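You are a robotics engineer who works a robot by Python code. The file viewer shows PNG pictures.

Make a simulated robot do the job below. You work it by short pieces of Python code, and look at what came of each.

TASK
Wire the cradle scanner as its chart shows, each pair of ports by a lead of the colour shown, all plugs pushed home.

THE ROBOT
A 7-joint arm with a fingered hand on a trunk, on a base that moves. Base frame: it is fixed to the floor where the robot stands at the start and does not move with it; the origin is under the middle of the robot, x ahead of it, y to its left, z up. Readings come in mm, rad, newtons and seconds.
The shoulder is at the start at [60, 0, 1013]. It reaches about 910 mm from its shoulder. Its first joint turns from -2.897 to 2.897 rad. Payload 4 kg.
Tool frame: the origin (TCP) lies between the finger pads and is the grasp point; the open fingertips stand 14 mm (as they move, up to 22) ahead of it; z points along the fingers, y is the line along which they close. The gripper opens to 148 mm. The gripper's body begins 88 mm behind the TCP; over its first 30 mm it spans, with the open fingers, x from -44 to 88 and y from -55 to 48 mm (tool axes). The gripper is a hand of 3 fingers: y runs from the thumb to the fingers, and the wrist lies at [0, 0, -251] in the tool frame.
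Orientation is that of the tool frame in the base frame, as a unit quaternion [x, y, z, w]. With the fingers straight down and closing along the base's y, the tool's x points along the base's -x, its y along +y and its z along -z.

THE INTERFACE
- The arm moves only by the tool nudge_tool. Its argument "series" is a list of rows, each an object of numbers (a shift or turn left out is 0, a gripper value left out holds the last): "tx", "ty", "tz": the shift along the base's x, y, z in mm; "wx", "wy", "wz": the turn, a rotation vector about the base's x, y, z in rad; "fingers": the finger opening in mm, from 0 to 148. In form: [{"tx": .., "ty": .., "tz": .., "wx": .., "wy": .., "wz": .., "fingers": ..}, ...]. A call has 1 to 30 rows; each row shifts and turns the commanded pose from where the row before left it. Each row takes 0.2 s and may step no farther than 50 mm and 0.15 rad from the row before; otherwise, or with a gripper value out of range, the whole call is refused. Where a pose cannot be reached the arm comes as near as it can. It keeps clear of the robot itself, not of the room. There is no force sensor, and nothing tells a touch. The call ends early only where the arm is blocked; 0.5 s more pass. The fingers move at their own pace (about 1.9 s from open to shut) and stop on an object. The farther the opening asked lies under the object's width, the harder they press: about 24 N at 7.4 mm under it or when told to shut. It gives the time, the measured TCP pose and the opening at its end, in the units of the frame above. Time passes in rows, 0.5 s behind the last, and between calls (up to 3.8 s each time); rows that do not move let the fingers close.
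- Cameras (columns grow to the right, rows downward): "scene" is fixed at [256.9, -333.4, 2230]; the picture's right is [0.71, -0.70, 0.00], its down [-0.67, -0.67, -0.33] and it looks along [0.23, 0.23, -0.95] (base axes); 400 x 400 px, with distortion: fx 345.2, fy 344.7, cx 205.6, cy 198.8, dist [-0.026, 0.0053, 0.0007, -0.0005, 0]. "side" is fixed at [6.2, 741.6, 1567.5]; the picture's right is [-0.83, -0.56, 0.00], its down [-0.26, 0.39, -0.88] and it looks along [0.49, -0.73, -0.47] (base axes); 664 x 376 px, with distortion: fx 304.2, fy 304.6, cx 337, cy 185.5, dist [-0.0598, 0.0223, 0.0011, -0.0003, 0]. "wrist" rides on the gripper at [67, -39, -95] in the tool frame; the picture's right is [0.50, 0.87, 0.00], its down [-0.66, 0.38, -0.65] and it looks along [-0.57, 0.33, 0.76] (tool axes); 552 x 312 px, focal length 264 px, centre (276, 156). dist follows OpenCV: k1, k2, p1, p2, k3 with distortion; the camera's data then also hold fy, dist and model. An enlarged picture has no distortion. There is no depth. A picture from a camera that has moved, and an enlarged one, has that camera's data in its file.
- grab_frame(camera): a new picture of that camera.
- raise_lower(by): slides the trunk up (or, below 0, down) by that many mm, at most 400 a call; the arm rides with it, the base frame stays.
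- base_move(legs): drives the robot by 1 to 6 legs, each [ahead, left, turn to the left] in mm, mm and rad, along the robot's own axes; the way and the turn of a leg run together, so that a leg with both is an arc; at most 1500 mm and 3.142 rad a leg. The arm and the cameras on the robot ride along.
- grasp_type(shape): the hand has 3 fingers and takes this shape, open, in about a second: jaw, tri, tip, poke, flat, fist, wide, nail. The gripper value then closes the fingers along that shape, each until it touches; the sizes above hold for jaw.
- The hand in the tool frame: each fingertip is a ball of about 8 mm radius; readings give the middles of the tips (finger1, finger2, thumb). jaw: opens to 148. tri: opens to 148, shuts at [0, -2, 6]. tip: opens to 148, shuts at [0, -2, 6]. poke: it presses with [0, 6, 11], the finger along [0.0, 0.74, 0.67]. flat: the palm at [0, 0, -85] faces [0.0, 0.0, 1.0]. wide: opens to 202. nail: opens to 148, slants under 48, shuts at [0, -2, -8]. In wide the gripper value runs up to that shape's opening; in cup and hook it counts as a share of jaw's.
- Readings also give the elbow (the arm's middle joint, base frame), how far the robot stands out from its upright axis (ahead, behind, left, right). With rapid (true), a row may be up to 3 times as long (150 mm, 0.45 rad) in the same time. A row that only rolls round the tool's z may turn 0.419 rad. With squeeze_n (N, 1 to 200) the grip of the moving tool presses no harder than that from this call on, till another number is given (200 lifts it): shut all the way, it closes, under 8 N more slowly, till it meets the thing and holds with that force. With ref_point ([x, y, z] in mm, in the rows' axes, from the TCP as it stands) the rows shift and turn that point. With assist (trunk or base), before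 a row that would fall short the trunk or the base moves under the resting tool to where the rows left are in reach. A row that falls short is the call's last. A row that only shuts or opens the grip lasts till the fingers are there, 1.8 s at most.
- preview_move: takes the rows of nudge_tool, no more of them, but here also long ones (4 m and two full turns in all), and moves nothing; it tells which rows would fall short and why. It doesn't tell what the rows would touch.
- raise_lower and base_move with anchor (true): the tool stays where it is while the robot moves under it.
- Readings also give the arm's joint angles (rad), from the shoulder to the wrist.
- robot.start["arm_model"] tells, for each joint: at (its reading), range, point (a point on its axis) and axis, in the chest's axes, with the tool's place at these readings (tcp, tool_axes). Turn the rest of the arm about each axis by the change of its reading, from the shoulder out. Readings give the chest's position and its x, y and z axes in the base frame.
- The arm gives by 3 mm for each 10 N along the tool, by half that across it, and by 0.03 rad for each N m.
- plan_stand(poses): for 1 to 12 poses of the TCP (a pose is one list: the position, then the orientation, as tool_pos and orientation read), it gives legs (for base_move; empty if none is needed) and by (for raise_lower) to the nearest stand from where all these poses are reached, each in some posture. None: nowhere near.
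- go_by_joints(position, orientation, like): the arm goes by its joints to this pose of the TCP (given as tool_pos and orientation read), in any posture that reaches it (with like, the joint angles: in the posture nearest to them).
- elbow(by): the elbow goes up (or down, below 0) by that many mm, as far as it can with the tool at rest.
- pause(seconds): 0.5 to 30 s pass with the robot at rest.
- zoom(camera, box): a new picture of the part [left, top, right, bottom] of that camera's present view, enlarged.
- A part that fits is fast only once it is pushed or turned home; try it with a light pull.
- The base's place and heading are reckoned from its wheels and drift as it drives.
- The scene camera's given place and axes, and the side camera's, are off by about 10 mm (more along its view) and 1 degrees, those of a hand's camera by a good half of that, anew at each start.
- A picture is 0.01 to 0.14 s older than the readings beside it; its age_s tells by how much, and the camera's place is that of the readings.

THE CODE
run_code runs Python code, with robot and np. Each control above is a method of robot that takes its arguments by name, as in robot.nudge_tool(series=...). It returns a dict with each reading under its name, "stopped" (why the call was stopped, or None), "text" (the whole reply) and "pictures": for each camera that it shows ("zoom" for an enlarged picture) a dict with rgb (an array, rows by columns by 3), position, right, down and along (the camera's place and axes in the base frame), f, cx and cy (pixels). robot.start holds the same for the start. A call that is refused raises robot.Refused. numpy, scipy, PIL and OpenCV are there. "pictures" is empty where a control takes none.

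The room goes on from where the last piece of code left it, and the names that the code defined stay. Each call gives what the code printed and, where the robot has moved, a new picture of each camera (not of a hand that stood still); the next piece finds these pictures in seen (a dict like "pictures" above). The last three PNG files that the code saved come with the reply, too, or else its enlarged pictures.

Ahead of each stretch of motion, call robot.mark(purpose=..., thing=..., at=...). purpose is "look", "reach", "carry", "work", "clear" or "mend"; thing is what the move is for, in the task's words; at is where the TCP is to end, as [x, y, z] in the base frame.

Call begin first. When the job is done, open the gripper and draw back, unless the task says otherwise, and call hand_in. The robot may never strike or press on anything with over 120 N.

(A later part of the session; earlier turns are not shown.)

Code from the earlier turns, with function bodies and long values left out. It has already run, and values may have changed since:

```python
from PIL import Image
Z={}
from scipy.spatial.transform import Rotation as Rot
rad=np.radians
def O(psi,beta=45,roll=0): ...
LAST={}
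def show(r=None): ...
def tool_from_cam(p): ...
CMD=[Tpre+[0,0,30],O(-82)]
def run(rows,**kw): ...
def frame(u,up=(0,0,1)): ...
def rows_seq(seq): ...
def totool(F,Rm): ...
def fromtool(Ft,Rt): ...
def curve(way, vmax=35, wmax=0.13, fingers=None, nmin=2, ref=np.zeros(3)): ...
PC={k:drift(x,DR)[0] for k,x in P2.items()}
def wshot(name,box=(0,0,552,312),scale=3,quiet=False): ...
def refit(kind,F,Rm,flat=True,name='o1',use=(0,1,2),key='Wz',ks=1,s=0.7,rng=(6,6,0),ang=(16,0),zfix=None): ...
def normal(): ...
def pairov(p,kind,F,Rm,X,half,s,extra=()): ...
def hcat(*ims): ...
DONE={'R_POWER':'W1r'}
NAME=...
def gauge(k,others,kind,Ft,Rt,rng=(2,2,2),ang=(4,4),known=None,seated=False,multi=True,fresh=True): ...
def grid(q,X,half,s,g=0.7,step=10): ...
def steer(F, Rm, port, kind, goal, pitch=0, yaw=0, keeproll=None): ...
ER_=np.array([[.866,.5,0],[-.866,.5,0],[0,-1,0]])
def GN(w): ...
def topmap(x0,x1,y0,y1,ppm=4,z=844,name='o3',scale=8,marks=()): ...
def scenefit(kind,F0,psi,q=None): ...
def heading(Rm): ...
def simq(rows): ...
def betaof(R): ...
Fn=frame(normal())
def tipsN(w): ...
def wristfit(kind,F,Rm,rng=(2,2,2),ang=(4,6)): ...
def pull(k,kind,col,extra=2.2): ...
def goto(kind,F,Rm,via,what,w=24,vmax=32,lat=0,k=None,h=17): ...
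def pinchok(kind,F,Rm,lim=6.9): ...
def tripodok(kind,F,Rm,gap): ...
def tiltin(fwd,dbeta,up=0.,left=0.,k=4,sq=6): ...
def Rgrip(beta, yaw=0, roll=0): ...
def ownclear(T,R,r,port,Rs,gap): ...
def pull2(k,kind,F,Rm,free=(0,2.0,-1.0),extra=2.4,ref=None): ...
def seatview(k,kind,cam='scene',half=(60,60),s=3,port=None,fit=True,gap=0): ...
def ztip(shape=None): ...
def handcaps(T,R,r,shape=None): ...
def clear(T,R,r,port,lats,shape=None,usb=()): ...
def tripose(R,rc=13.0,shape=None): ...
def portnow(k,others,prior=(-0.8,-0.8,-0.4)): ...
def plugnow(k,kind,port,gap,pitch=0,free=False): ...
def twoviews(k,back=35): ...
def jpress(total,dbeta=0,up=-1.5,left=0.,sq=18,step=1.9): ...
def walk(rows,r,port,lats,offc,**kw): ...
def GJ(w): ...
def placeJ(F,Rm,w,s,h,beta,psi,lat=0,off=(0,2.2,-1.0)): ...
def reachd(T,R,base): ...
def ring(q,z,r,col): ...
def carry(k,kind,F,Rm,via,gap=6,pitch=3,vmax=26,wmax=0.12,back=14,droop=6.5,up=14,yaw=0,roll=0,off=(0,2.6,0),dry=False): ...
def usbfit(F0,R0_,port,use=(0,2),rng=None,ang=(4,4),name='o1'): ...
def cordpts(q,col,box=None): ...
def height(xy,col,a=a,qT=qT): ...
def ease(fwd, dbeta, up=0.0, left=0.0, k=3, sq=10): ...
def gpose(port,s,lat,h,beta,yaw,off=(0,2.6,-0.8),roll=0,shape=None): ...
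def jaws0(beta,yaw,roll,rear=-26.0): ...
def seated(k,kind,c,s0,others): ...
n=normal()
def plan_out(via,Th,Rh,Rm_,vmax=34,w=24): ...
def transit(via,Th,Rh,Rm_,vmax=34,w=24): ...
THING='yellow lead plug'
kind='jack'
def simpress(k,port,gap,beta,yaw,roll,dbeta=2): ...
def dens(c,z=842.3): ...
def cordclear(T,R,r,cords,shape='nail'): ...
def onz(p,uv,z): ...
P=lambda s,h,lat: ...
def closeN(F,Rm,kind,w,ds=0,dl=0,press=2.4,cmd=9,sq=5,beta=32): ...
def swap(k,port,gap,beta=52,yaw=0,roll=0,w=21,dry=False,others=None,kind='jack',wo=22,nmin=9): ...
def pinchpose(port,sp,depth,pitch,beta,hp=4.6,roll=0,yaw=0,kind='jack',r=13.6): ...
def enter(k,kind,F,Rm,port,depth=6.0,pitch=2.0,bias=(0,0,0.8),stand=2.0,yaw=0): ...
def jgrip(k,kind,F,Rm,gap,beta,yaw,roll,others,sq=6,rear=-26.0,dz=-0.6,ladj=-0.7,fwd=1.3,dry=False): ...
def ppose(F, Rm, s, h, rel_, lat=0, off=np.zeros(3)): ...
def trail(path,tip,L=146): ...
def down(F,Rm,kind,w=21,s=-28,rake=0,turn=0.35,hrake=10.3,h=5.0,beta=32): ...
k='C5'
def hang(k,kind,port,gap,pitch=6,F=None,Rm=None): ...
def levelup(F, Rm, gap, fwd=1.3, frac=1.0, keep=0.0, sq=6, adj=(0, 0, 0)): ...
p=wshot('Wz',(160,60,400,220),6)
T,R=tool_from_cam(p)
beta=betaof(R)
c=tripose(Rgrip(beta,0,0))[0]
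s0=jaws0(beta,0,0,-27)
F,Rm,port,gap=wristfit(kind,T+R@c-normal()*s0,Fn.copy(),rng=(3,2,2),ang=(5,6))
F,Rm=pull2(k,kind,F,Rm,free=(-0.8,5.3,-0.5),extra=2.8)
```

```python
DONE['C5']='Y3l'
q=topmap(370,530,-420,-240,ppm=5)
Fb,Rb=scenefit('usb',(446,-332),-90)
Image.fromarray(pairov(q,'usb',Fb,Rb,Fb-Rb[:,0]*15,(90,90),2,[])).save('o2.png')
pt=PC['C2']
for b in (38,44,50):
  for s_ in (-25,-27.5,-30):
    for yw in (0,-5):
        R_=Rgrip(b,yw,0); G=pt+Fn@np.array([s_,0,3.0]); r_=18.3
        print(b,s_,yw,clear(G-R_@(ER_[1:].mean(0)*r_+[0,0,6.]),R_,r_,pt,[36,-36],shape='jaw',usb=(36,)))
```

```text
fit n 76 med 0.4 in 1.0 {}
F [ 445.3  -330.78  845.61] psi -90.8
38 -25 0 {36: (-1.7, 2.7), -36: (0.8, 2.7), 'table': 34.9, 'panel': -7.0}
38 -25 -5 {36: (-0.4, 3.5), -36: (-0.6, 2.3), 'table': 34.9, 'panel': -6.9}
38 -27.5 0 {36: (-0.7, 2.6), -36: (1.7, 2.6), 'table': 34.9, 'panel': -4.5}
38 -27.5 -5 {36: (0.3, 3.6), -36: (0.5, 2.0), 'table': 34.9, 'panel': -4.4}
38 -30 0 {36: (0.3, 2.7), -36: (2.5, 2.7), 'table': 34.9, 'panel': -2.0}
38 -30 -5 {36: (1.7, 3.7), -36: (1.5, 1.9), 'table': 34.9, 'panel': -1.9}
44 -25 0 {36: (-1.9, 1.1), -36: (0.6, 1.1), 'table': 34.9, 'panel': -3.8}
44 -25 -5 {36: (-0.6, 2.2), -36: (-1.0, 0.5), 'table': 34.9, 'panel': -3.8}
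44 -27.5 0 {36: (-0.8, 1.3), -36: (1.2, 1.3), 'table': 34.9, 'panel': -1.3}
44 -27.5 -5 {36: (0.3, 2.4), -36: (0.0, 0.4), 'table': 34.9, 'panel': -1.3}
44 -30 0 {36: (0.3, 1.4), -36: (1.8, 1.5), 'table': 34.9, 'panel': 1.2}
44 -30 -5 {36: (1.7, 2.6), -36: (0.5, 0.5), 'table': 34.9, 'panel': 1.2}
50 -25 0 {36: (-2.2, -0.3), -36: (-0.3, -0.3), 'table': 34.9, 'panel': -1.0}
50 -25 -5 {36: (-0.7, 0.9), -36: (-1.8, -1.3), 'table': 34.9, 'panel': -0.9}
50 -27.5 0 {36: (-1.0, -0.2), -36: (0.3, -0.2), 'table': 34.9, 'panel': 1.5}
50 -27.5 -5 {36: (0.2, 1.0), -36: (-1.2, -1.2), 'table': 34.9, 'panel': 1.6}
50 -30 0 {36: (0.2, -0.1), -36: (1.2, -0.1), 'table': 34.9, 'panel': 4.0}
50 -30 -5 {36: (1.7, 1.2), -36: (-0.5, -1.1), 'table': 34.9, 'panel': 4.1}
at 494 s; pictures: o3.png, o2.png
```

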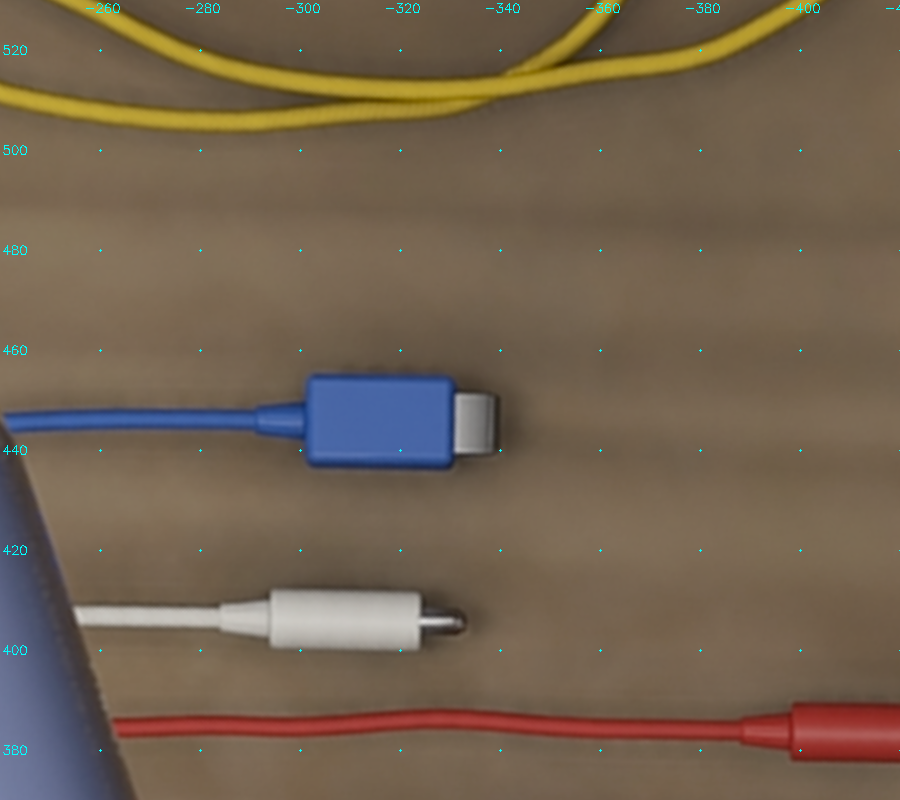

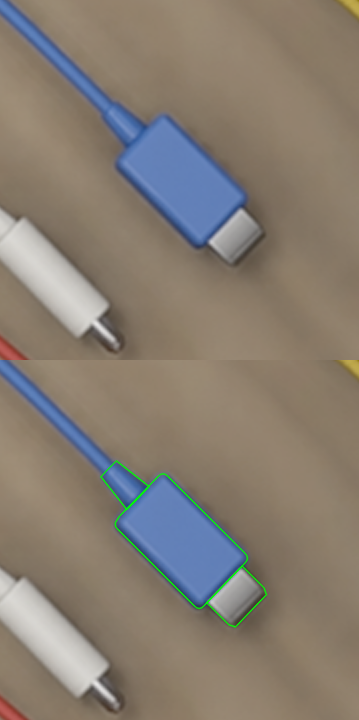

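```python
T0,R0=CMD[0].copy(),CMD[1].copy(); zt=R0[:,2]
Th,Rh=placeJ(Fb,Rb,28,-29,19,45,heading(Rb),lat=1.5,off=(-0.8,3.5,-1.3))
for via in ([((680,-160,930),O(-10,42)),((560,-250,935),O(-55,38))],[((680,-155,930),O(-4,38)),((560,-250,935),O(-50,34))],[((680,-160,930),O(-16,46)),((560,-250,935),O(-60,42))]):
    rows=curve([(T0-zt*16-n*2,R0)]+[(np.array(a_,float),b_) for a_,b_ in via]+[(Th+[0,4,20],Rh),(Th,Rh)],vmax=27,wmax=0.11)
    qq=np.vstack([np.degrees(LAST['joint angles']),simq(rows)]); print(len(rows),np.abs(np.diff(qq,axis=0)).max(1).round(0),qq[-1].round(0),np.abs(qq).max(0).round(0))
print(robot.preview_move(series=rows)['text'])
```

```text
18 [ 4. 21. 15.  4.  4.  4.  3.  3.  3.  3.  4.  5.  4.  5.  6.  9. 11.  5.] [ 59.   6.  71. 130. 127. -72.  12.] [ 60.  25.  71. 130. 140.  72.  58.]
19 [ 4. 27. 16.  4.  4.  4.  4.  4.  3.  3.  3.  4.  4.  4.  5.  5.  6.  8.  4.] [ 92. -25.  89. 130. 154. -51. -16.] [ 92.  25.  89. 130. 154.  54.  71.]
17 [ 4. 12. 10.  5.  4.  4.  4.  3.  3.  3.  3.  4.  3.  4.  6.  8.  4.] [ 46.   4.  57. 130. 129. -70.  10.] [ 47.  25.  60. 130. 135.  70.  41.]
every row is in reach
fingertips at the last pose, as now bent (base frame): [[448.0, -314.0, 881.0], [436.0, -303.0, 869.0], [458.0, -303.0, 868.0]]
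at 494 s; pictures: scene, wrist, side
```

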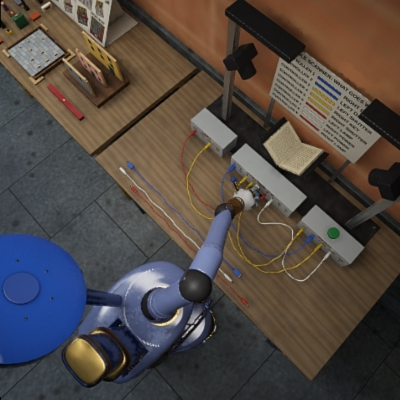

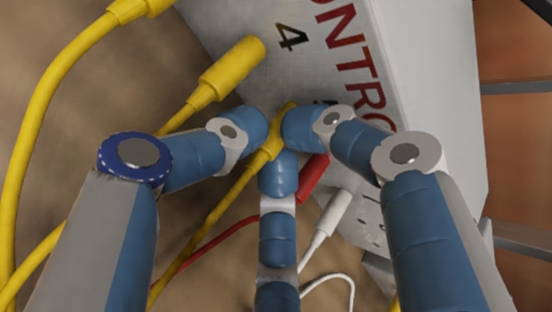

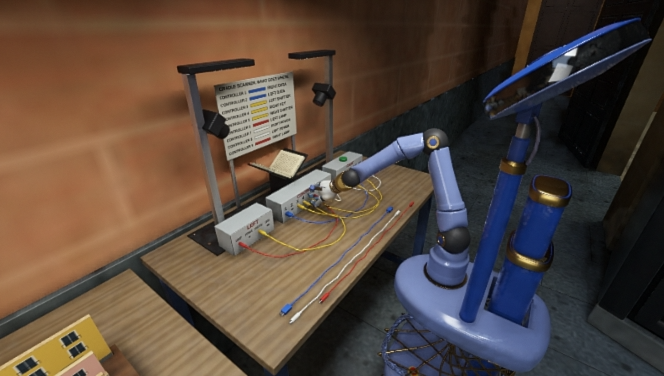

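```python
rows[4]['fingers']=28.
robot.mark(purpose='clear',thing='yellow lead plug in controller port 5',at=[680,-160,930]); run([dict(fingers=18)])
THING='blue lead plug'
robot.mark(purpose='reach',thing='plug of the second blue lead',at=Th.tolist())
run(rows); show(); p=wshot('Wz',(160,60,400,220),6)
F,Rm=refit('usb',Fb,Rb,rng=(3,3,0),ang=(4,0),zfix=845.6)
Image.fromarray(hcat(*[seatview(kk,kd,cam) for kk,kd,cam in (('C5','jack','scene'),('C4','jack','scene'),('C6','barrel','scene'))])).save('o2.png')
for kk,kd in (('C5','jack'),('C4','jack'),('C6','barrel')): seatview(kk,kd,'side')
```

```text
cmd [ 735.54 -151.74  887.25] meas-cmd [-1.54  4.24 -1.85] [-0.07 -0.22  0.1 ]
cmd [ 447.95 -308.73  877.82] meas-cmd [-1.95  4.33 -1.12] [-0.1  -0.01  0.18]
t 499.0 pos [446.0, -304.4, 876.7] w 29.1 tips [[18.6, 11.0, 6.2], [-18.7, 11.2, 5.2], [-0.4, -21.7, 5.6]] q [ 41.   4.  53. 130. 129. -70.  11.] elbow [196.0, -189.9, 1246.2] base [80.3, -182.9, -0.001] chest [81.1, -182.1, 909.6]
camTCP-cmd [-2.22  3.44 -1.04] [-0.04  0.1   0.12]
fit n 140 med 1.31 in 0.59 {}
F [ 443.34 -330.56  846.56] u [-0.04 -1.   -0.  ] psi -92.2
[[ -5.81   1.73  41.12]
 [-28.7  -17.75  19.01]
 [-29.85  19.87  18.24]]
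fit n 77 med 0.02 in 1.0 {}
C5 scene face [ 0.43 -0.14 -0.03] yaw,pitch [-0.36 -0.42]
fit n 76 med 0.04 in 1.0 {}
C4 scene face [ 0.13 -0.04 -0.02] yaw,pitch [-0.61 -0.32]
fit n 75 med 0.05 in 1.0 {}
C6 scene face [-0.09 -0.3  -0.05] yaw,pitch [2.38 0.06]
fit n 67 med 0.35 in 1.0 {}
C5 side face [ 0.35 -0.06  0.05] yaw,pitch [-0.33 -1.  ]
fit n 67 med 0.02 in 1.0 {}
C4 side face [-0.19  0.13 -0.17] yaw,pitch [-2.04  0.15]
fit n 64 med 0.07 in 1.0 {}
C6 side face [-0.5  -0.01  0.  ] yaw,pitch [-0.85  1.21]
at 499 s; pictures: scene, wrist, side, o1.png, o2.png
```

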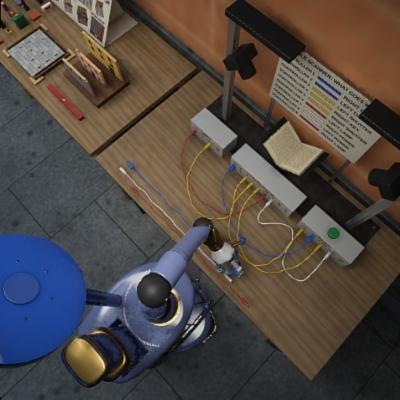

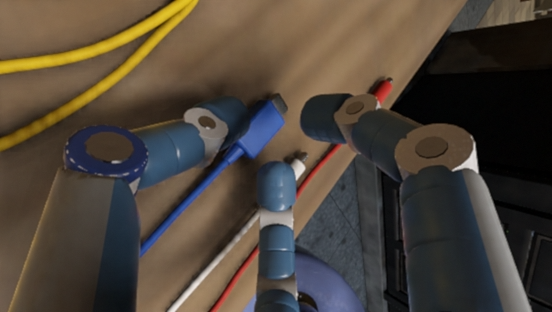

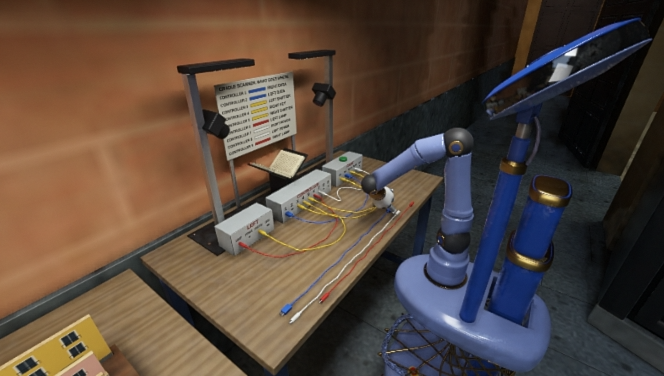

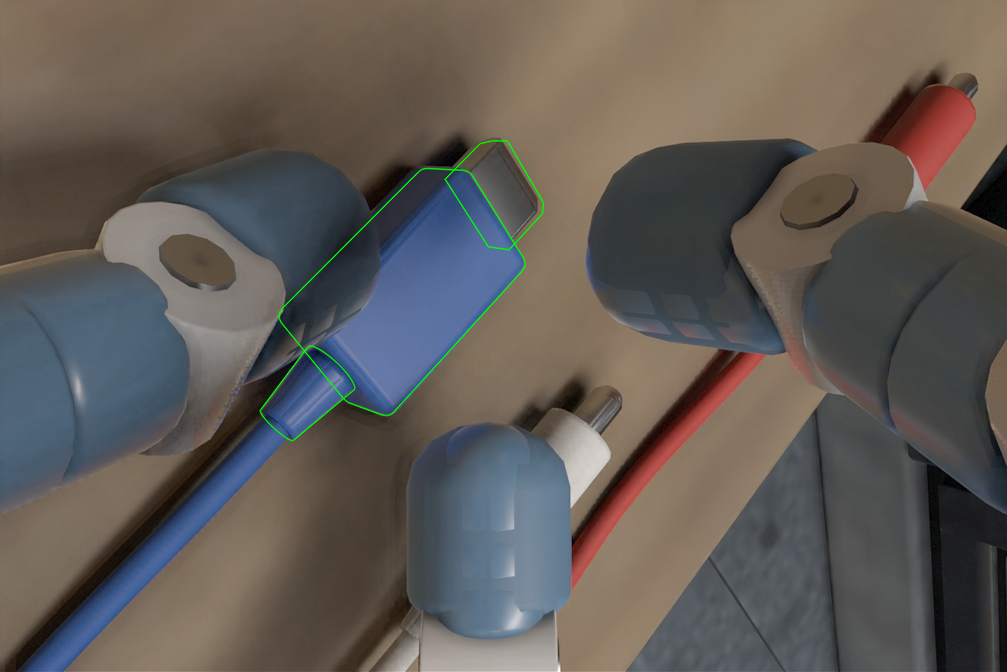

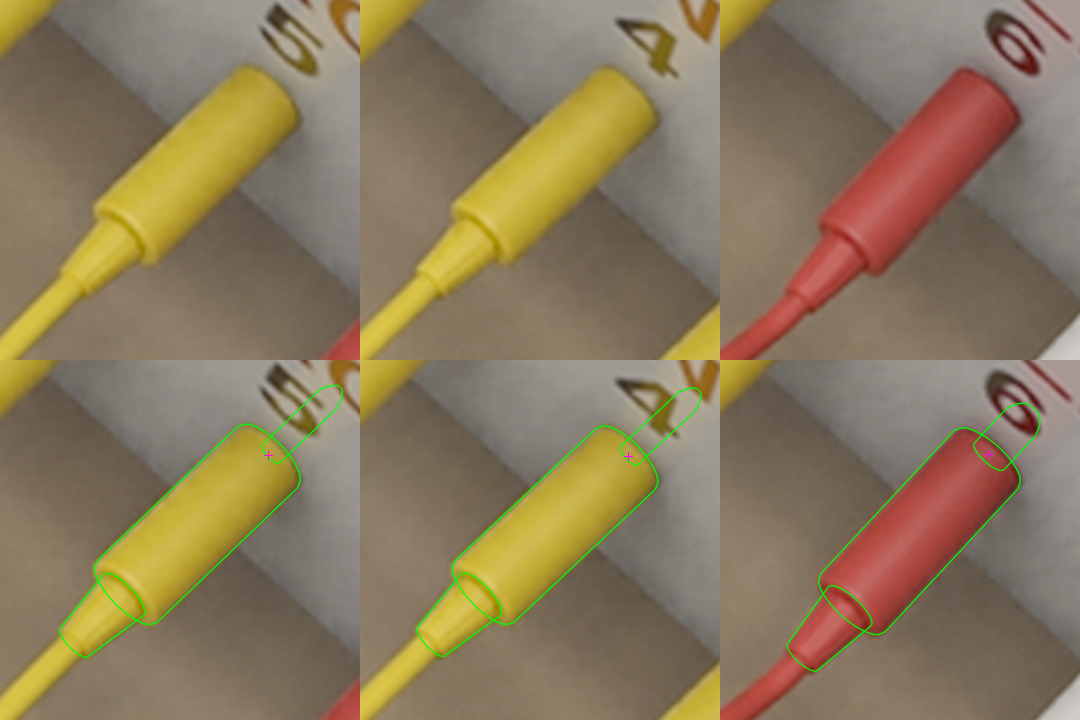

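```python
REPRESS=['C6']
offc=tool_from_cam(Z['Wz'])[0]-CMD[0]; F[2]=846.0
Tg,Rg=placeJ(F,Rm,28,-28,3.4,45,heading(Rm)+0.5,lat=1.0,off=offc)
robot.mark(purpose='reach',thing='plug of the second blue lead',at=Tg.tolist())
run(curve([(Tg+[0,0,6],Rg),(Tg,Rg)],vmax=7)); show(); wshot('Wz',(160,60,400,220),6)
F,Rm=refit('usb',F,Rm,rng=None,zfix=846)
```

```text
cmd [ 447.54 -309.49  862.43] meas-cmd [ 0.06  3.49 -0.03] [-0.18  0.02  0.36]
t 500.0 pos [447.6, -306.0, 862.4] w 29.2 tips [[18.6, 11.0, 6.2], [-18.7, 11.2, 5.2], [-0.4, -21.7, 5.6]] q [ 44.   8.  57. 131. 126. -71.  16.] elbow [211.2, -206.1, 1240.9] base [80.3, -182.9, -0.001] chest [81.1, -182.1, 910.1]
camTCP-cmd [-0.75  3.35 -0.4 ] [-0.05  0.04  0.22]
fit n 150 med 0.9 in 0.63 {}
F [ 445.08 -331.31  846.4 ] u [-0.04 -1.   -0.  ] psi -92.0
[[ -5.62   0.78  26.53]
 [-28.85 -18.28   4.4 ]
 [-29.35  19.36   3.66]]
at 500 s; pictures: scene, wrist, side, o1.png
```

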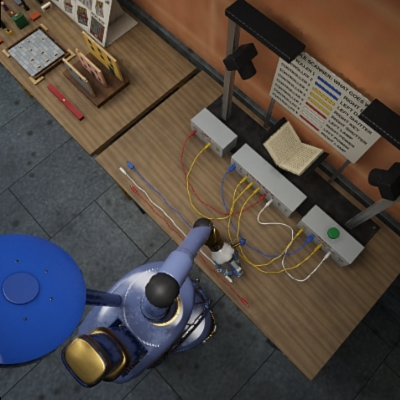

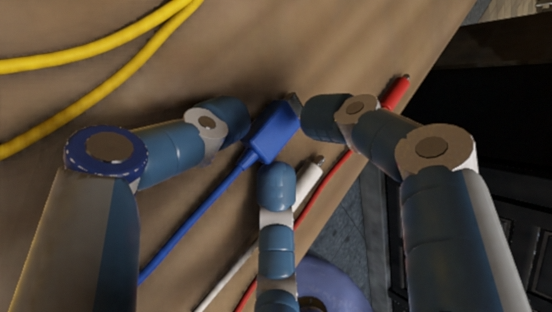

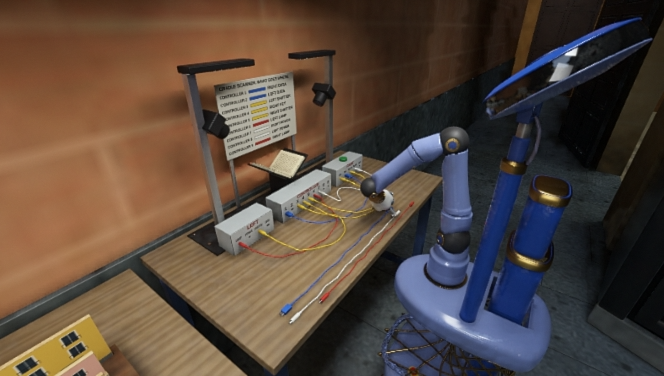

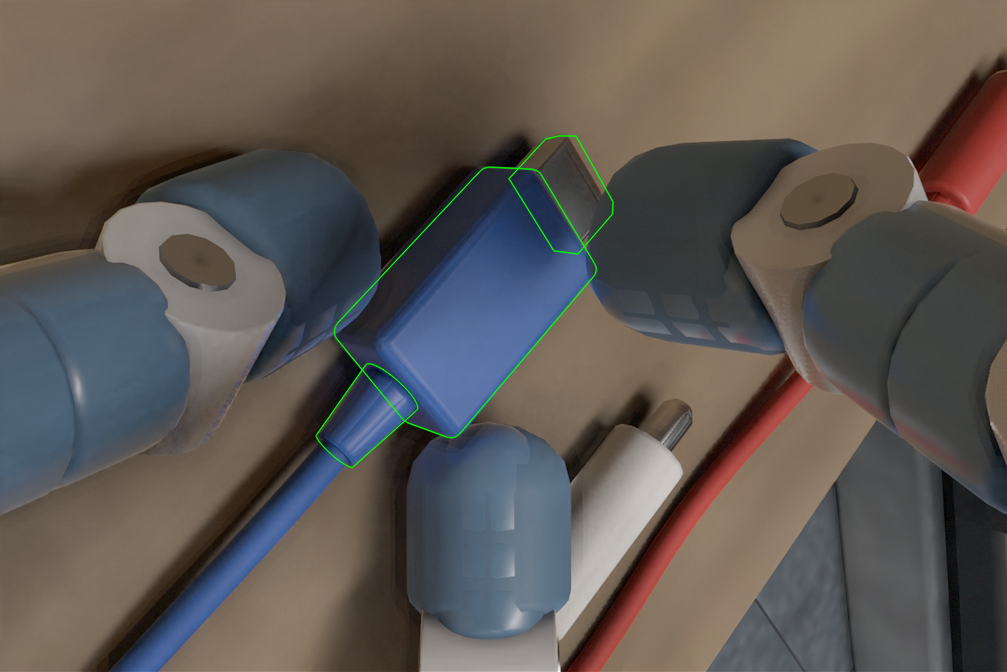

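```python
d=Rm[:,0]*1.7
run([dict(tx=float(d[0]),ty=float(d[1]),tz=-1.2),dict(tz=-0.9,fingers=13),dict(tz=-0.9),dict(tz=-0.3),dict(tz=0.)],squeeze_n=7); show(); wshot('Wz',(160,60,400,220),6)
F,Rm=refit('usb',F,Rm,rng=None,zfix=846)
```

```text
cmd [ 447.48 -311.19  859.13] meas-cmd [ 0.52  5.79 -1.43] [-0.13 -0.16  0.33]
t 501.5 pos [448.0, -305.4, 857.7] w 18.9 tips [[5.2, 3.6, 1.5], [-14.6, 11.7, 4.8], [-0.1, -14.5, 4.7]] q [ 43.   9.  56. 131. 126. -71.  17.] elbow [213.6, -207.0, 1242.6] base [80.3, -182.9, -0.001] chest [81.0, -181.9, 910.1]
camTCP-cmd [0.8  5.39 0.75] [-0.02 -0.07  0.24]
fit n 114 med 1.11 in 0.61 {}
F [ 444.82 -332.97  845.07] u [-0.01 -1.   -0.  ] psi -90.8
[[-21.73   2.51  18.17]
 [-28.84 -14.31   6.54]
 [-28.92  15.64   6.26]]
at 502 s; pictures: scene, wrist, side, o1.png
```

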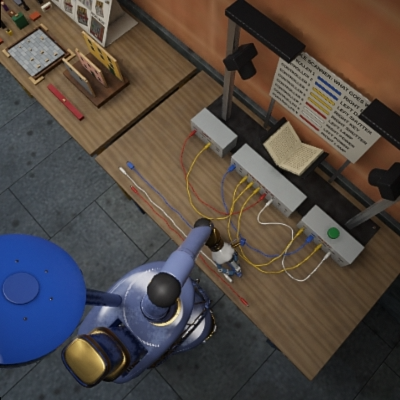

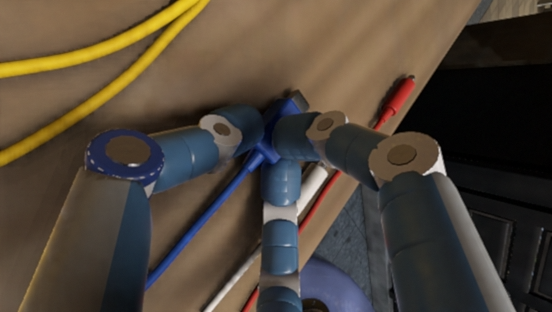

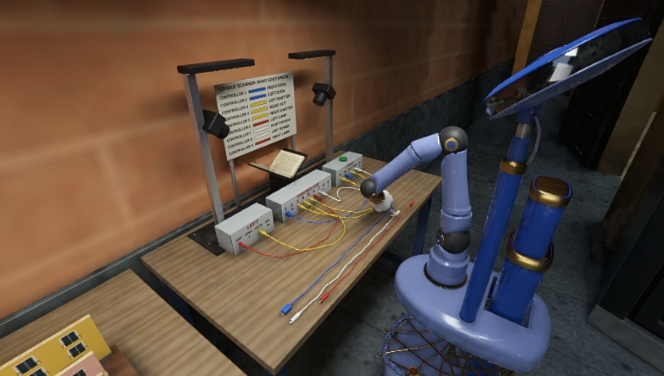

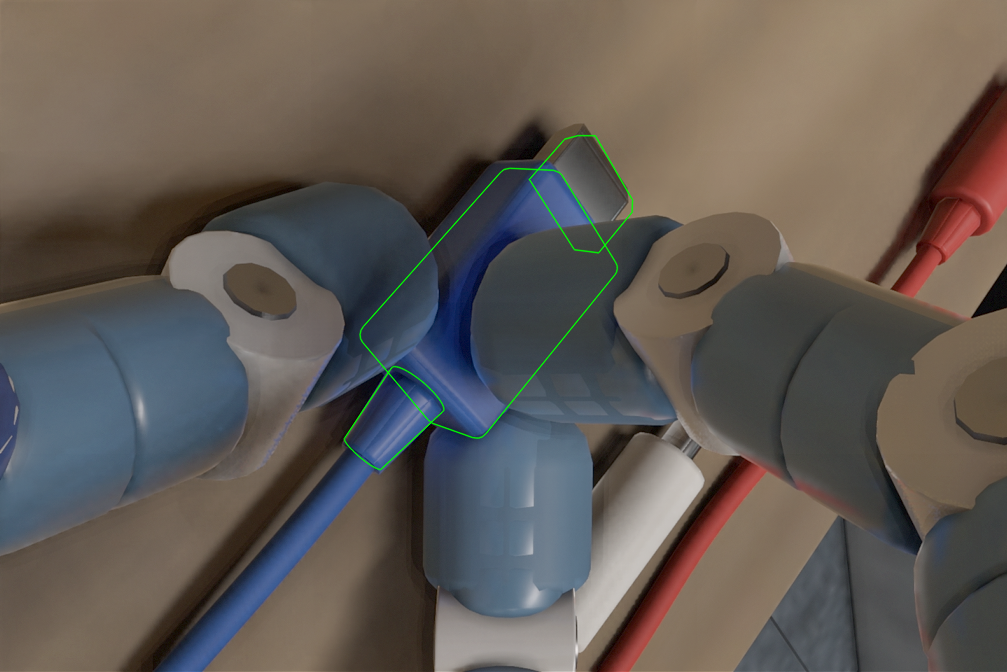

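```python
p=Z['Wz']; ia,ba=grid(p,F-Rm[:,0]*12,(260,270),1.9,step=20); Image.fromarray(ia).save('o2.png')
Fs=np.array([445.6,-332.8,846.3]); Rs=frame(np.array([np.cos(rad(-90)),np.sin(rad(-90)),0]))
F1,R1=refit('usb',Fs,Rs,rng=(1.5,1.5,1.5),ang=(3,0))
```

```text
fit n 120 med 0.74 in 0.69 {}
F [ 447.49 -331.97  846.3 ] u [ 0.04 -1.   -0.  ] psi -87.7
[[-20.69   0.96  16.92]
 [-28.69 -15.44   5.28]
 [-27.16  14.46   5.01]]
at 502 s; pictures: o2.png, o1.png
```

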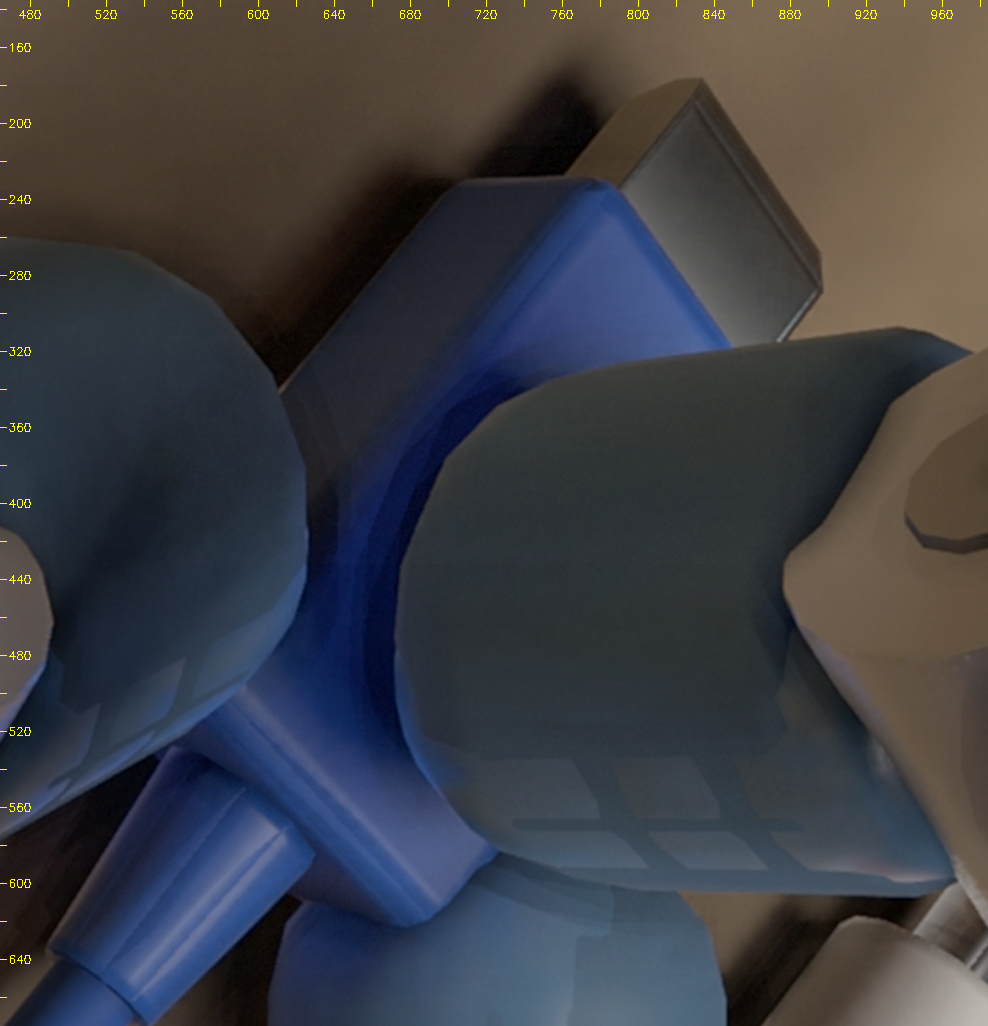

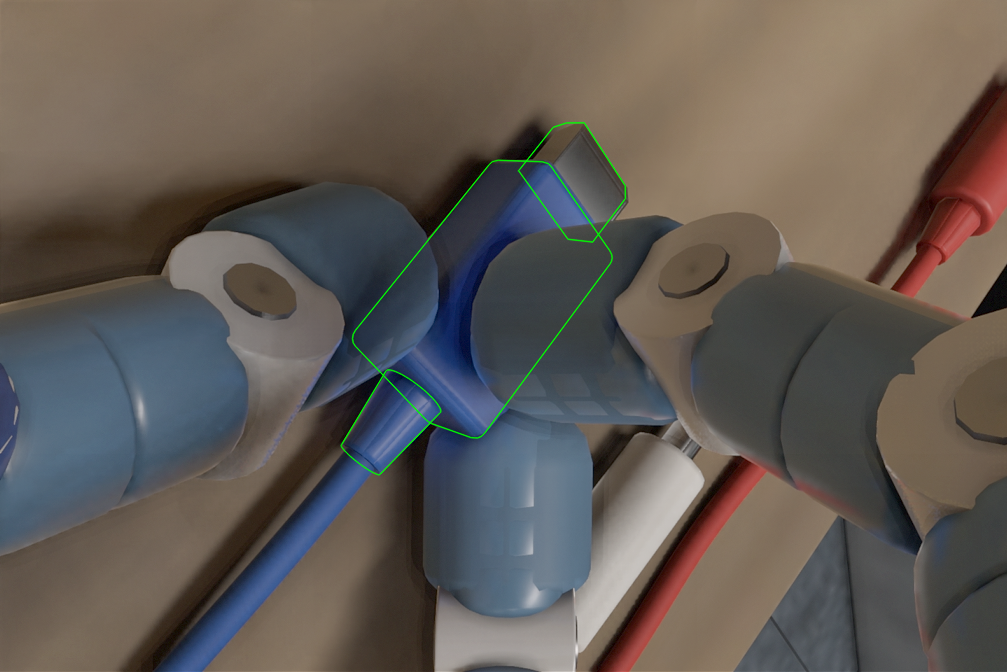

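```python
F,Rm=F1,R1; kind='usb'; k='C2'
via=[((490,-325,895),O(-70,42)),((580,-230,922),O(-42,39)),((665,-95,920),O(-12,41)),((715,-42,900),O(-2,44))]
rows=carry(k,kind,F,Rm,via,gap=5.5,pitch=0,droop=0,up=12,roll=0,back=8,dry=True,off=(-1.2,4.5,-1.2))
qq=simq(rows); print(np.abs(np.diff(qq,axis=0)).max(1).round(0)); print(qq[::3].round(0))
walk(rows[:],18,PC[k],[36,-36,-72],np.array([-1.2,4.5,-1.2]),shape='jaw',usb=(36,))
```

```text
22 rows; beta 45.1 q [[36.0, -7.0, 50.0, 122.0, 143.0, -41.0, -47.0], [17.0, 25.0, 48.0, 104.0, 104.0, -37.0, -38.0]] max step 11.6
[ 3. 12. 10.  9.  7.  5.  5.  4.  4.  2.  2.  2.  2.  2.  3.  4.  7.  7.  6.  6.  2.]
[[ 44.   7.  56. 131. 126. -71.  15.]
 [ 48.  -8.  54. 132. 135. -57. -10.]
 [ 43. -13.  48. 129. 142. -48. -31.]
 [ 38. -10.  48. 123. 144. -45. -43.]
 [ 35.  -5.  51. 121. 141. -40. -48.]
 [ 32.   2.  55. 117. 135. -36. -52.]
 [ 24.  15.  54. 112. 117. -35. -45.]
 [ 17.  25.  48. 104. 104. -37. -38.]]
{36: (99.0, 99.0), -36: (99.0, 99.0), -72: (99.0, 99.0), 'table': 2.0, 'panel': 222.2}
{36: (99.0, 99.0), -36: (99.0, 99.0), -72: (99.0, 99.0), 'table': 11.6, 'panel': 224.0}
{36: (99.0, 99.0), -36: (99.0, 99.0), -72: (99.0, 99.0), 'table': 27.4, 'panel': 229.3}
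{36: (99.0, 99.0), -36: (99.0, 99.0), -72: (99.0, 99.0), 'table': 39.4, 'panel': 227.1}
{36: (99.0, 99.0), -36: (99.0, 99.0), -72: (99.0, 99.0), 'table': 48.7, 'panel': 223.6}
{36: (99.0, 99.0), -36: (99.0, 99.0), -72: (99.0, 99.0), 'table': 56.6, 'panel': 220.1}
{36: (99.0, 99.0), -36: (99.0, 99.0), -72: (99.0, 99.0), 'table': 64.1, 'panel': 215.2}
{36: (99.0, 99.0), -36: (99.0, 99.0), -72: (99.0, 99.0), 'table': 70.8, 'panel': 209.9}
{36: (99.0, 99.0), -36: (99.0, 99.0), -72: (99.0, 99.0), 'table': 75.9, 'panel': 204.5}
{36: (99.0, 99.0), -36: (99.0, 99.0), -72: (99.0, 99.0), 'table': 78.9, 'panel': 193.0}
{36: (99.0, 99.0), -36: (99.0, 99.0), -72: (99.0, 99.0), 'table': 79.2, 'panel': 179.0}
{36: (99.0, 99.0), -36: (99.0, 99.0), -72: (99.0, 92.1), 'table': 78.9, 'panel': 166.4}
{36: (99.0, 99.0), -36: (99.0, 94.0), -72: (99.0, 78.0), 'table': 78.5, 'panel': 154.6}
{36: (99.0, 99.0), -36: (99.0, 78.3), -72: (99.0, 66.7), 'table': 78.0, 'panel': 142.9}
{36: (99.0, 99.0), -36: (99.0, 64.6), -72: (99.0, 60.9), 'table': 77.4, 'panel': 130.8}
{36: (99.0, 88.3), -36: (99.0, 55.1), -72: (96.8, 57.8), 'table': 76.6, 'panel': 117.9}
{36: (99.0, 72.8), -36: (84.7, 50.3), -72: (88.5, 53.1), 'table': 75.3, 'panel': 103.7}
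{36: (82.5, 51.8), -36: (70.7, 40.2), -72: (84.1, 52.8), 'table': 69.2, 'panel': 88.3}
{36: (59.6, 32.3), -36: (59.5, 31.0), -72: (76.3, 53.2), 'table': 60.0, 'panel': 71.4}
{36: (38.1, 18.4), -36: (39.9, 20.1), -72: (62.3, 45.1), 'table': 50.1, 'panel': 52.0}
{36: (15.2, 5.4), -36: (18.1, 8.0), -72: (47.1, 36.1), 'table': 38.3, 'panel': 28.5}
{36: (5.9, 1.0), -36: (9.9, 4.0), -72: (40.8, 31.7), 'table': 34.8, 'panel': 16.3}
at 502 s; pictures: scene, wrist, side
```

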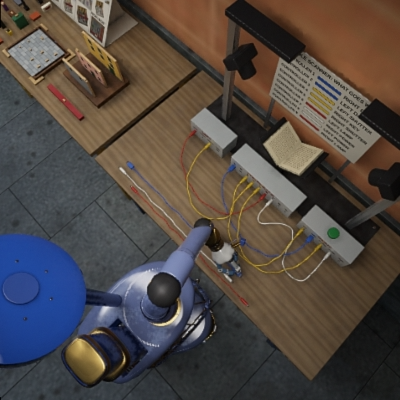

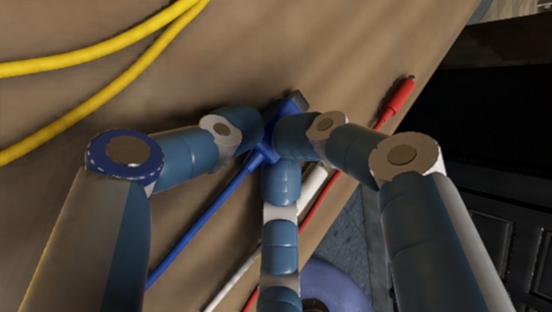

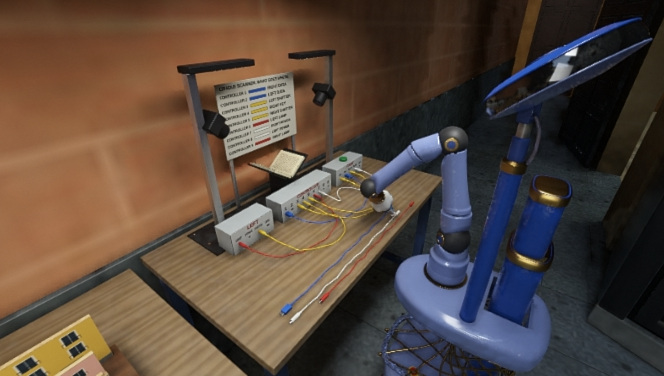

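```python
Ft,Rt=carry(k,kind,F,Rm,via,gap=5.5,pitch=0,droop=0,up=12,roll=0,back=8,yaw=2,off=(-1.2,4.5,-1.2),vmax=25)
p=wshot('Wz',(160,60,400,220),6); F,Rm=fromtool(Ft,Rt)
port=portnow(k,['C2'],prior=(-1.5,-0.3,0))
F,Rm=usbfit(F,Rm,port,rng=(2,2,2),ang=(5,8))
twoviews(k,back=28)
```

```text
23 rows; beta 45.1 q [[36.0, -7.0, 49.0, 122.0, 143.0, -42.0, -46.0], [18.0, 25.0, 48.0, 105.0, 105.0, -35.0, -40.0]] max step 11.4
cmd [724.08 -43.04 894.94] meas-cmd [-0.88  5.14 -0.34] [ 0.02  0.21 -0.3 ]
t 506.6 pos [723.2, -37.9, 894.6] w 19.1 tips [[8.4, 4.8, 2.8], [-15.3, 9.8, 6.1], [0.6, -15.2, 5.3]] q [ 17.  25.  48. 105. 105. -36. -39.] elbow [310.0, -203.9, 1205.2] base [80.3, -182.9, -0.001] chest [81.9, -182.1, 911.1]
camTCP-cmd [-2.06  5.69  0.4 ] [-0.06  0.22 -0.22]
   C2 q 1.0 grow -0.02 on z [-1.79 -0.34  0.  ] 
shift [-1.72 -0.4  -0.09]
fit n 79 med 0.47 in 0.81 {}
TIP [-6.45 -0.04  0.87] yaw,pitch [-0.73 -0.13] roll -0.4
[[-17.13   0.9   19.12]
 [-27.88 -15.01   3.99]
 [-26.89  14.58   5.52]]
at 507 s; pictures: scene, wrist, side, o1.png, o2.png
```

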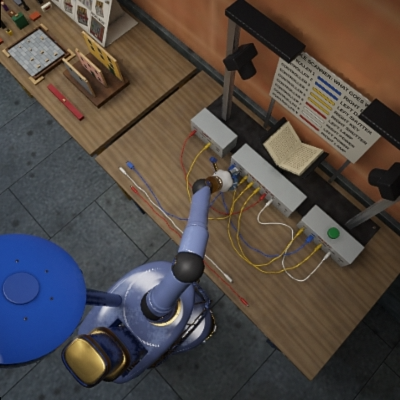

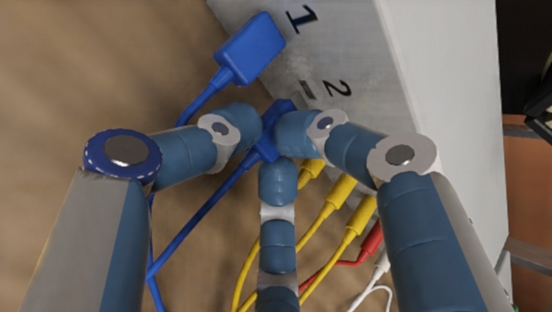

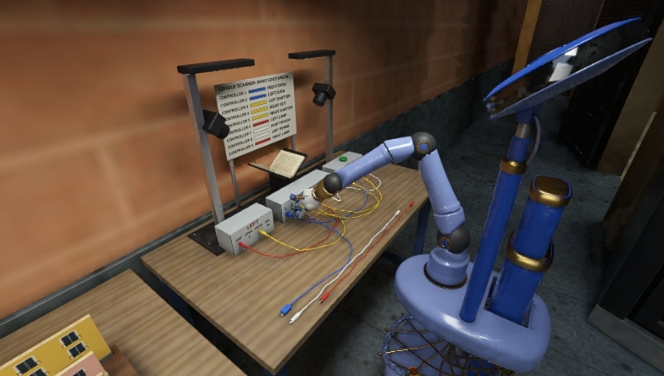

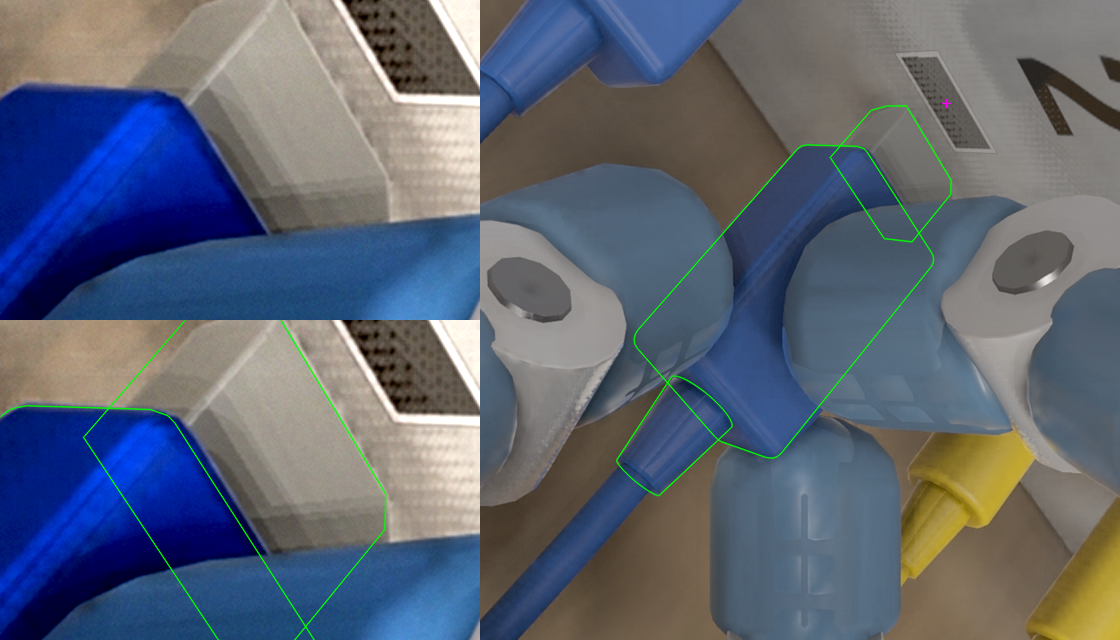

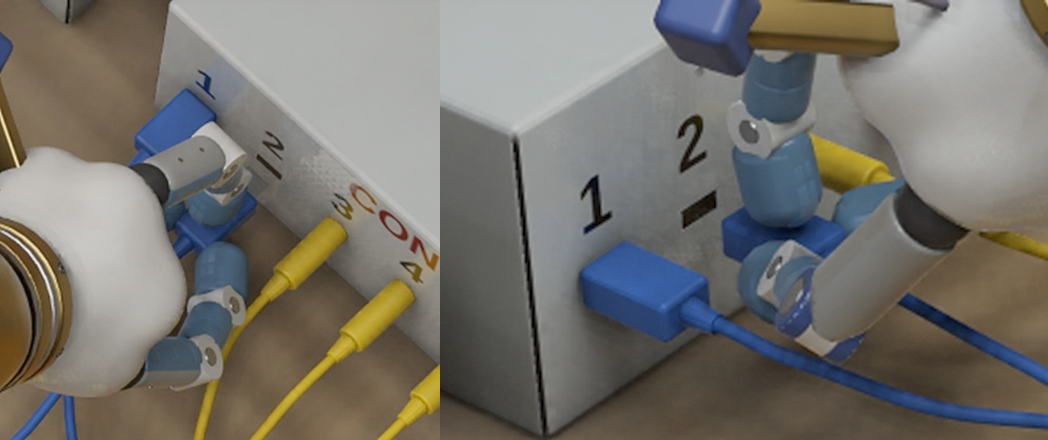

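```python
Ft,Rt=totool(F,Rm)
F,Rm,port,e=gauge(k,['C8'],kind,Ft,Rt,rng=None,known=(np.array([-1.7,-0.4,-0.1]),1.0))
```

```text
camTCP-cmd [-2.06  5.69  0.4 ] [-0.06  0.22 -0.22]
   C2 q 1.0 grow -0.02 on z [-1.79 -0.33  0.  ] 
   C8 q 0.06 grow 0.0 on z [1.24 2.53 0.  ] DROP
fit n 117 med 0.53 in 0.74 {}
wrist TIP (in,left,up) [-6.52  0.07  1.24] yaw,pitch [-0.79  0.01] roll -0.3
fit n 183 med 0.51 in 0.85 {}
three TIP (in,left,up) [-6.58  0.15  1.36] yaw,pitch [-0.79 -0.01] roll -0.1
shift [-1.71 -0.4  -0.11] in tool [ 7.18  4.51 28.02] [0.62 0.34 0.71]
[[-16.96   0.68  18.7 ]
 [-27.73 -15.24   3.6 ]
 [-26.76  14.35   5.13]]
at 507 s; pictures: o2.png, o1.png
```

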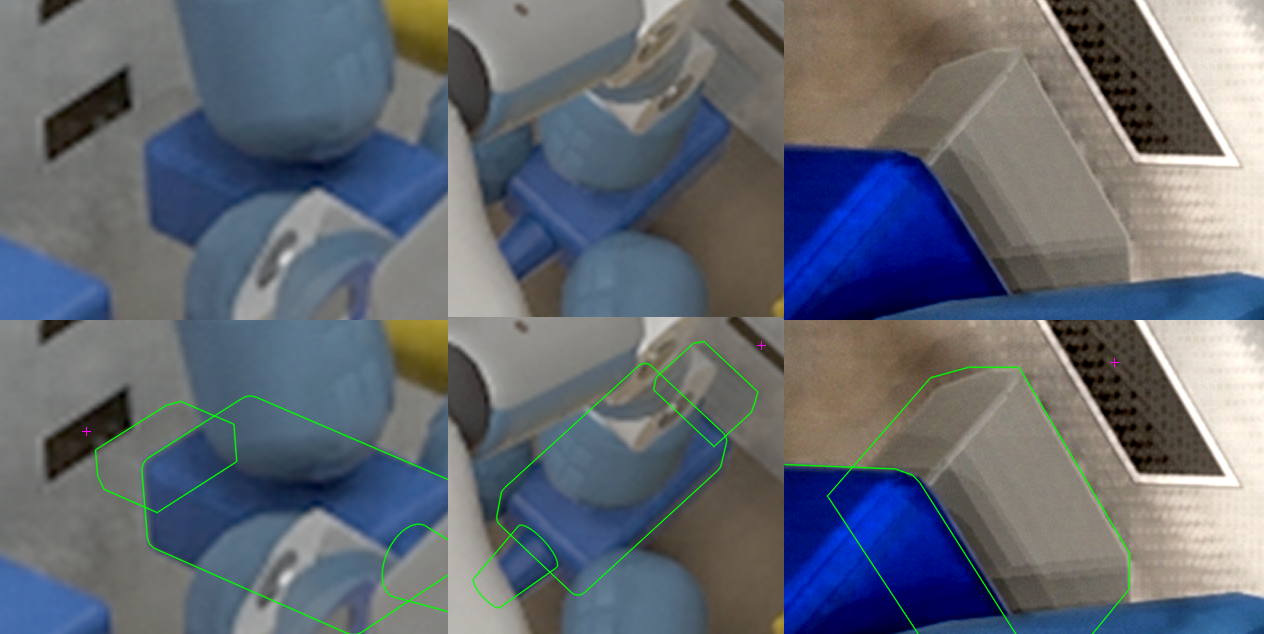

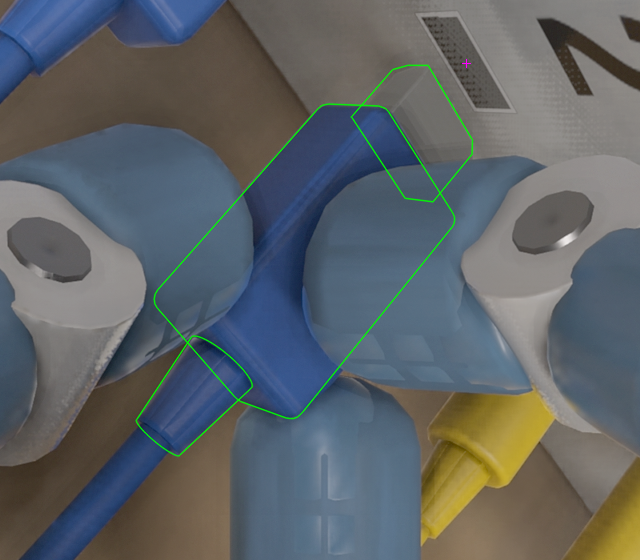

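```python
Ft,Rt=totool(F,Rm)
P_,R_,tip_t=steer(F,Rm,port,kind,(-1.8,0,0.1),pitch=0,yaw=0)
robot.mark(purpose='work',thing=THING+' into '+NAME[k],at=(P_-R_@tip_t+normal()*11).tolist())
run(curve([(P_,R_)],vmax=3,wmax=0.04,ref=tip_t)); show()
F,Rm,port,e=gauge(k,[],kind,Ft,Rt,rng=None,known=(np.array([-1.7,-0.4,-0.1]),1.0))
```

```text
cmd [728.83 -43.77 893.68] meas-cmd [-0.53  5.17 -0.68] [-0.11  0.07  0.06]
t 507.6 pos [728.3, -38.6, 893.0] w 20.8 tips [[11.1, 6.2, 3.5], [-16.1, 9.4, 5.6], [-0.7, -17.7, 4.9]] q [ 17.  26.  48. 104. 105. -35. -41.] elbow [312.0, -207.4, 1204.8] base [80.3, -182.9, -0.001] chest [81.9, -182.2, 911.1]
camTCP-cmd [-0.28  4.64 -0.5 ] [-0.2   0.16  0.  ]
   C2 q 0.7 grow -0.14 on z [-0.85 -0.15  0.  ] DROP
fit n 124 med 0.63 in 0.82 {}
wrist TIP (in,left,up) [-0.65 -0.33 -0.55] yaw,pitch [-3.14 -5.64] roll -5.1
fit n 193 med 0.95 in 0.81 {}
three TIP (in,left,up) [-0.61 -0.32 -0.59] yaw,pitch [-2.76 -5.13] roll -4.6
shift [-1.7 -0.4 -0.1] in tool [ 7.95  3.74 26.91] [0.54 0.35 0.77]
[[-15.41  -1.    18.04]
 [-27.36 -17.78  -0.13]
 [-28.99  13.36   0.11]]
at 508 s; pictures: scene, wrist, side, o2.png, o1.png
```

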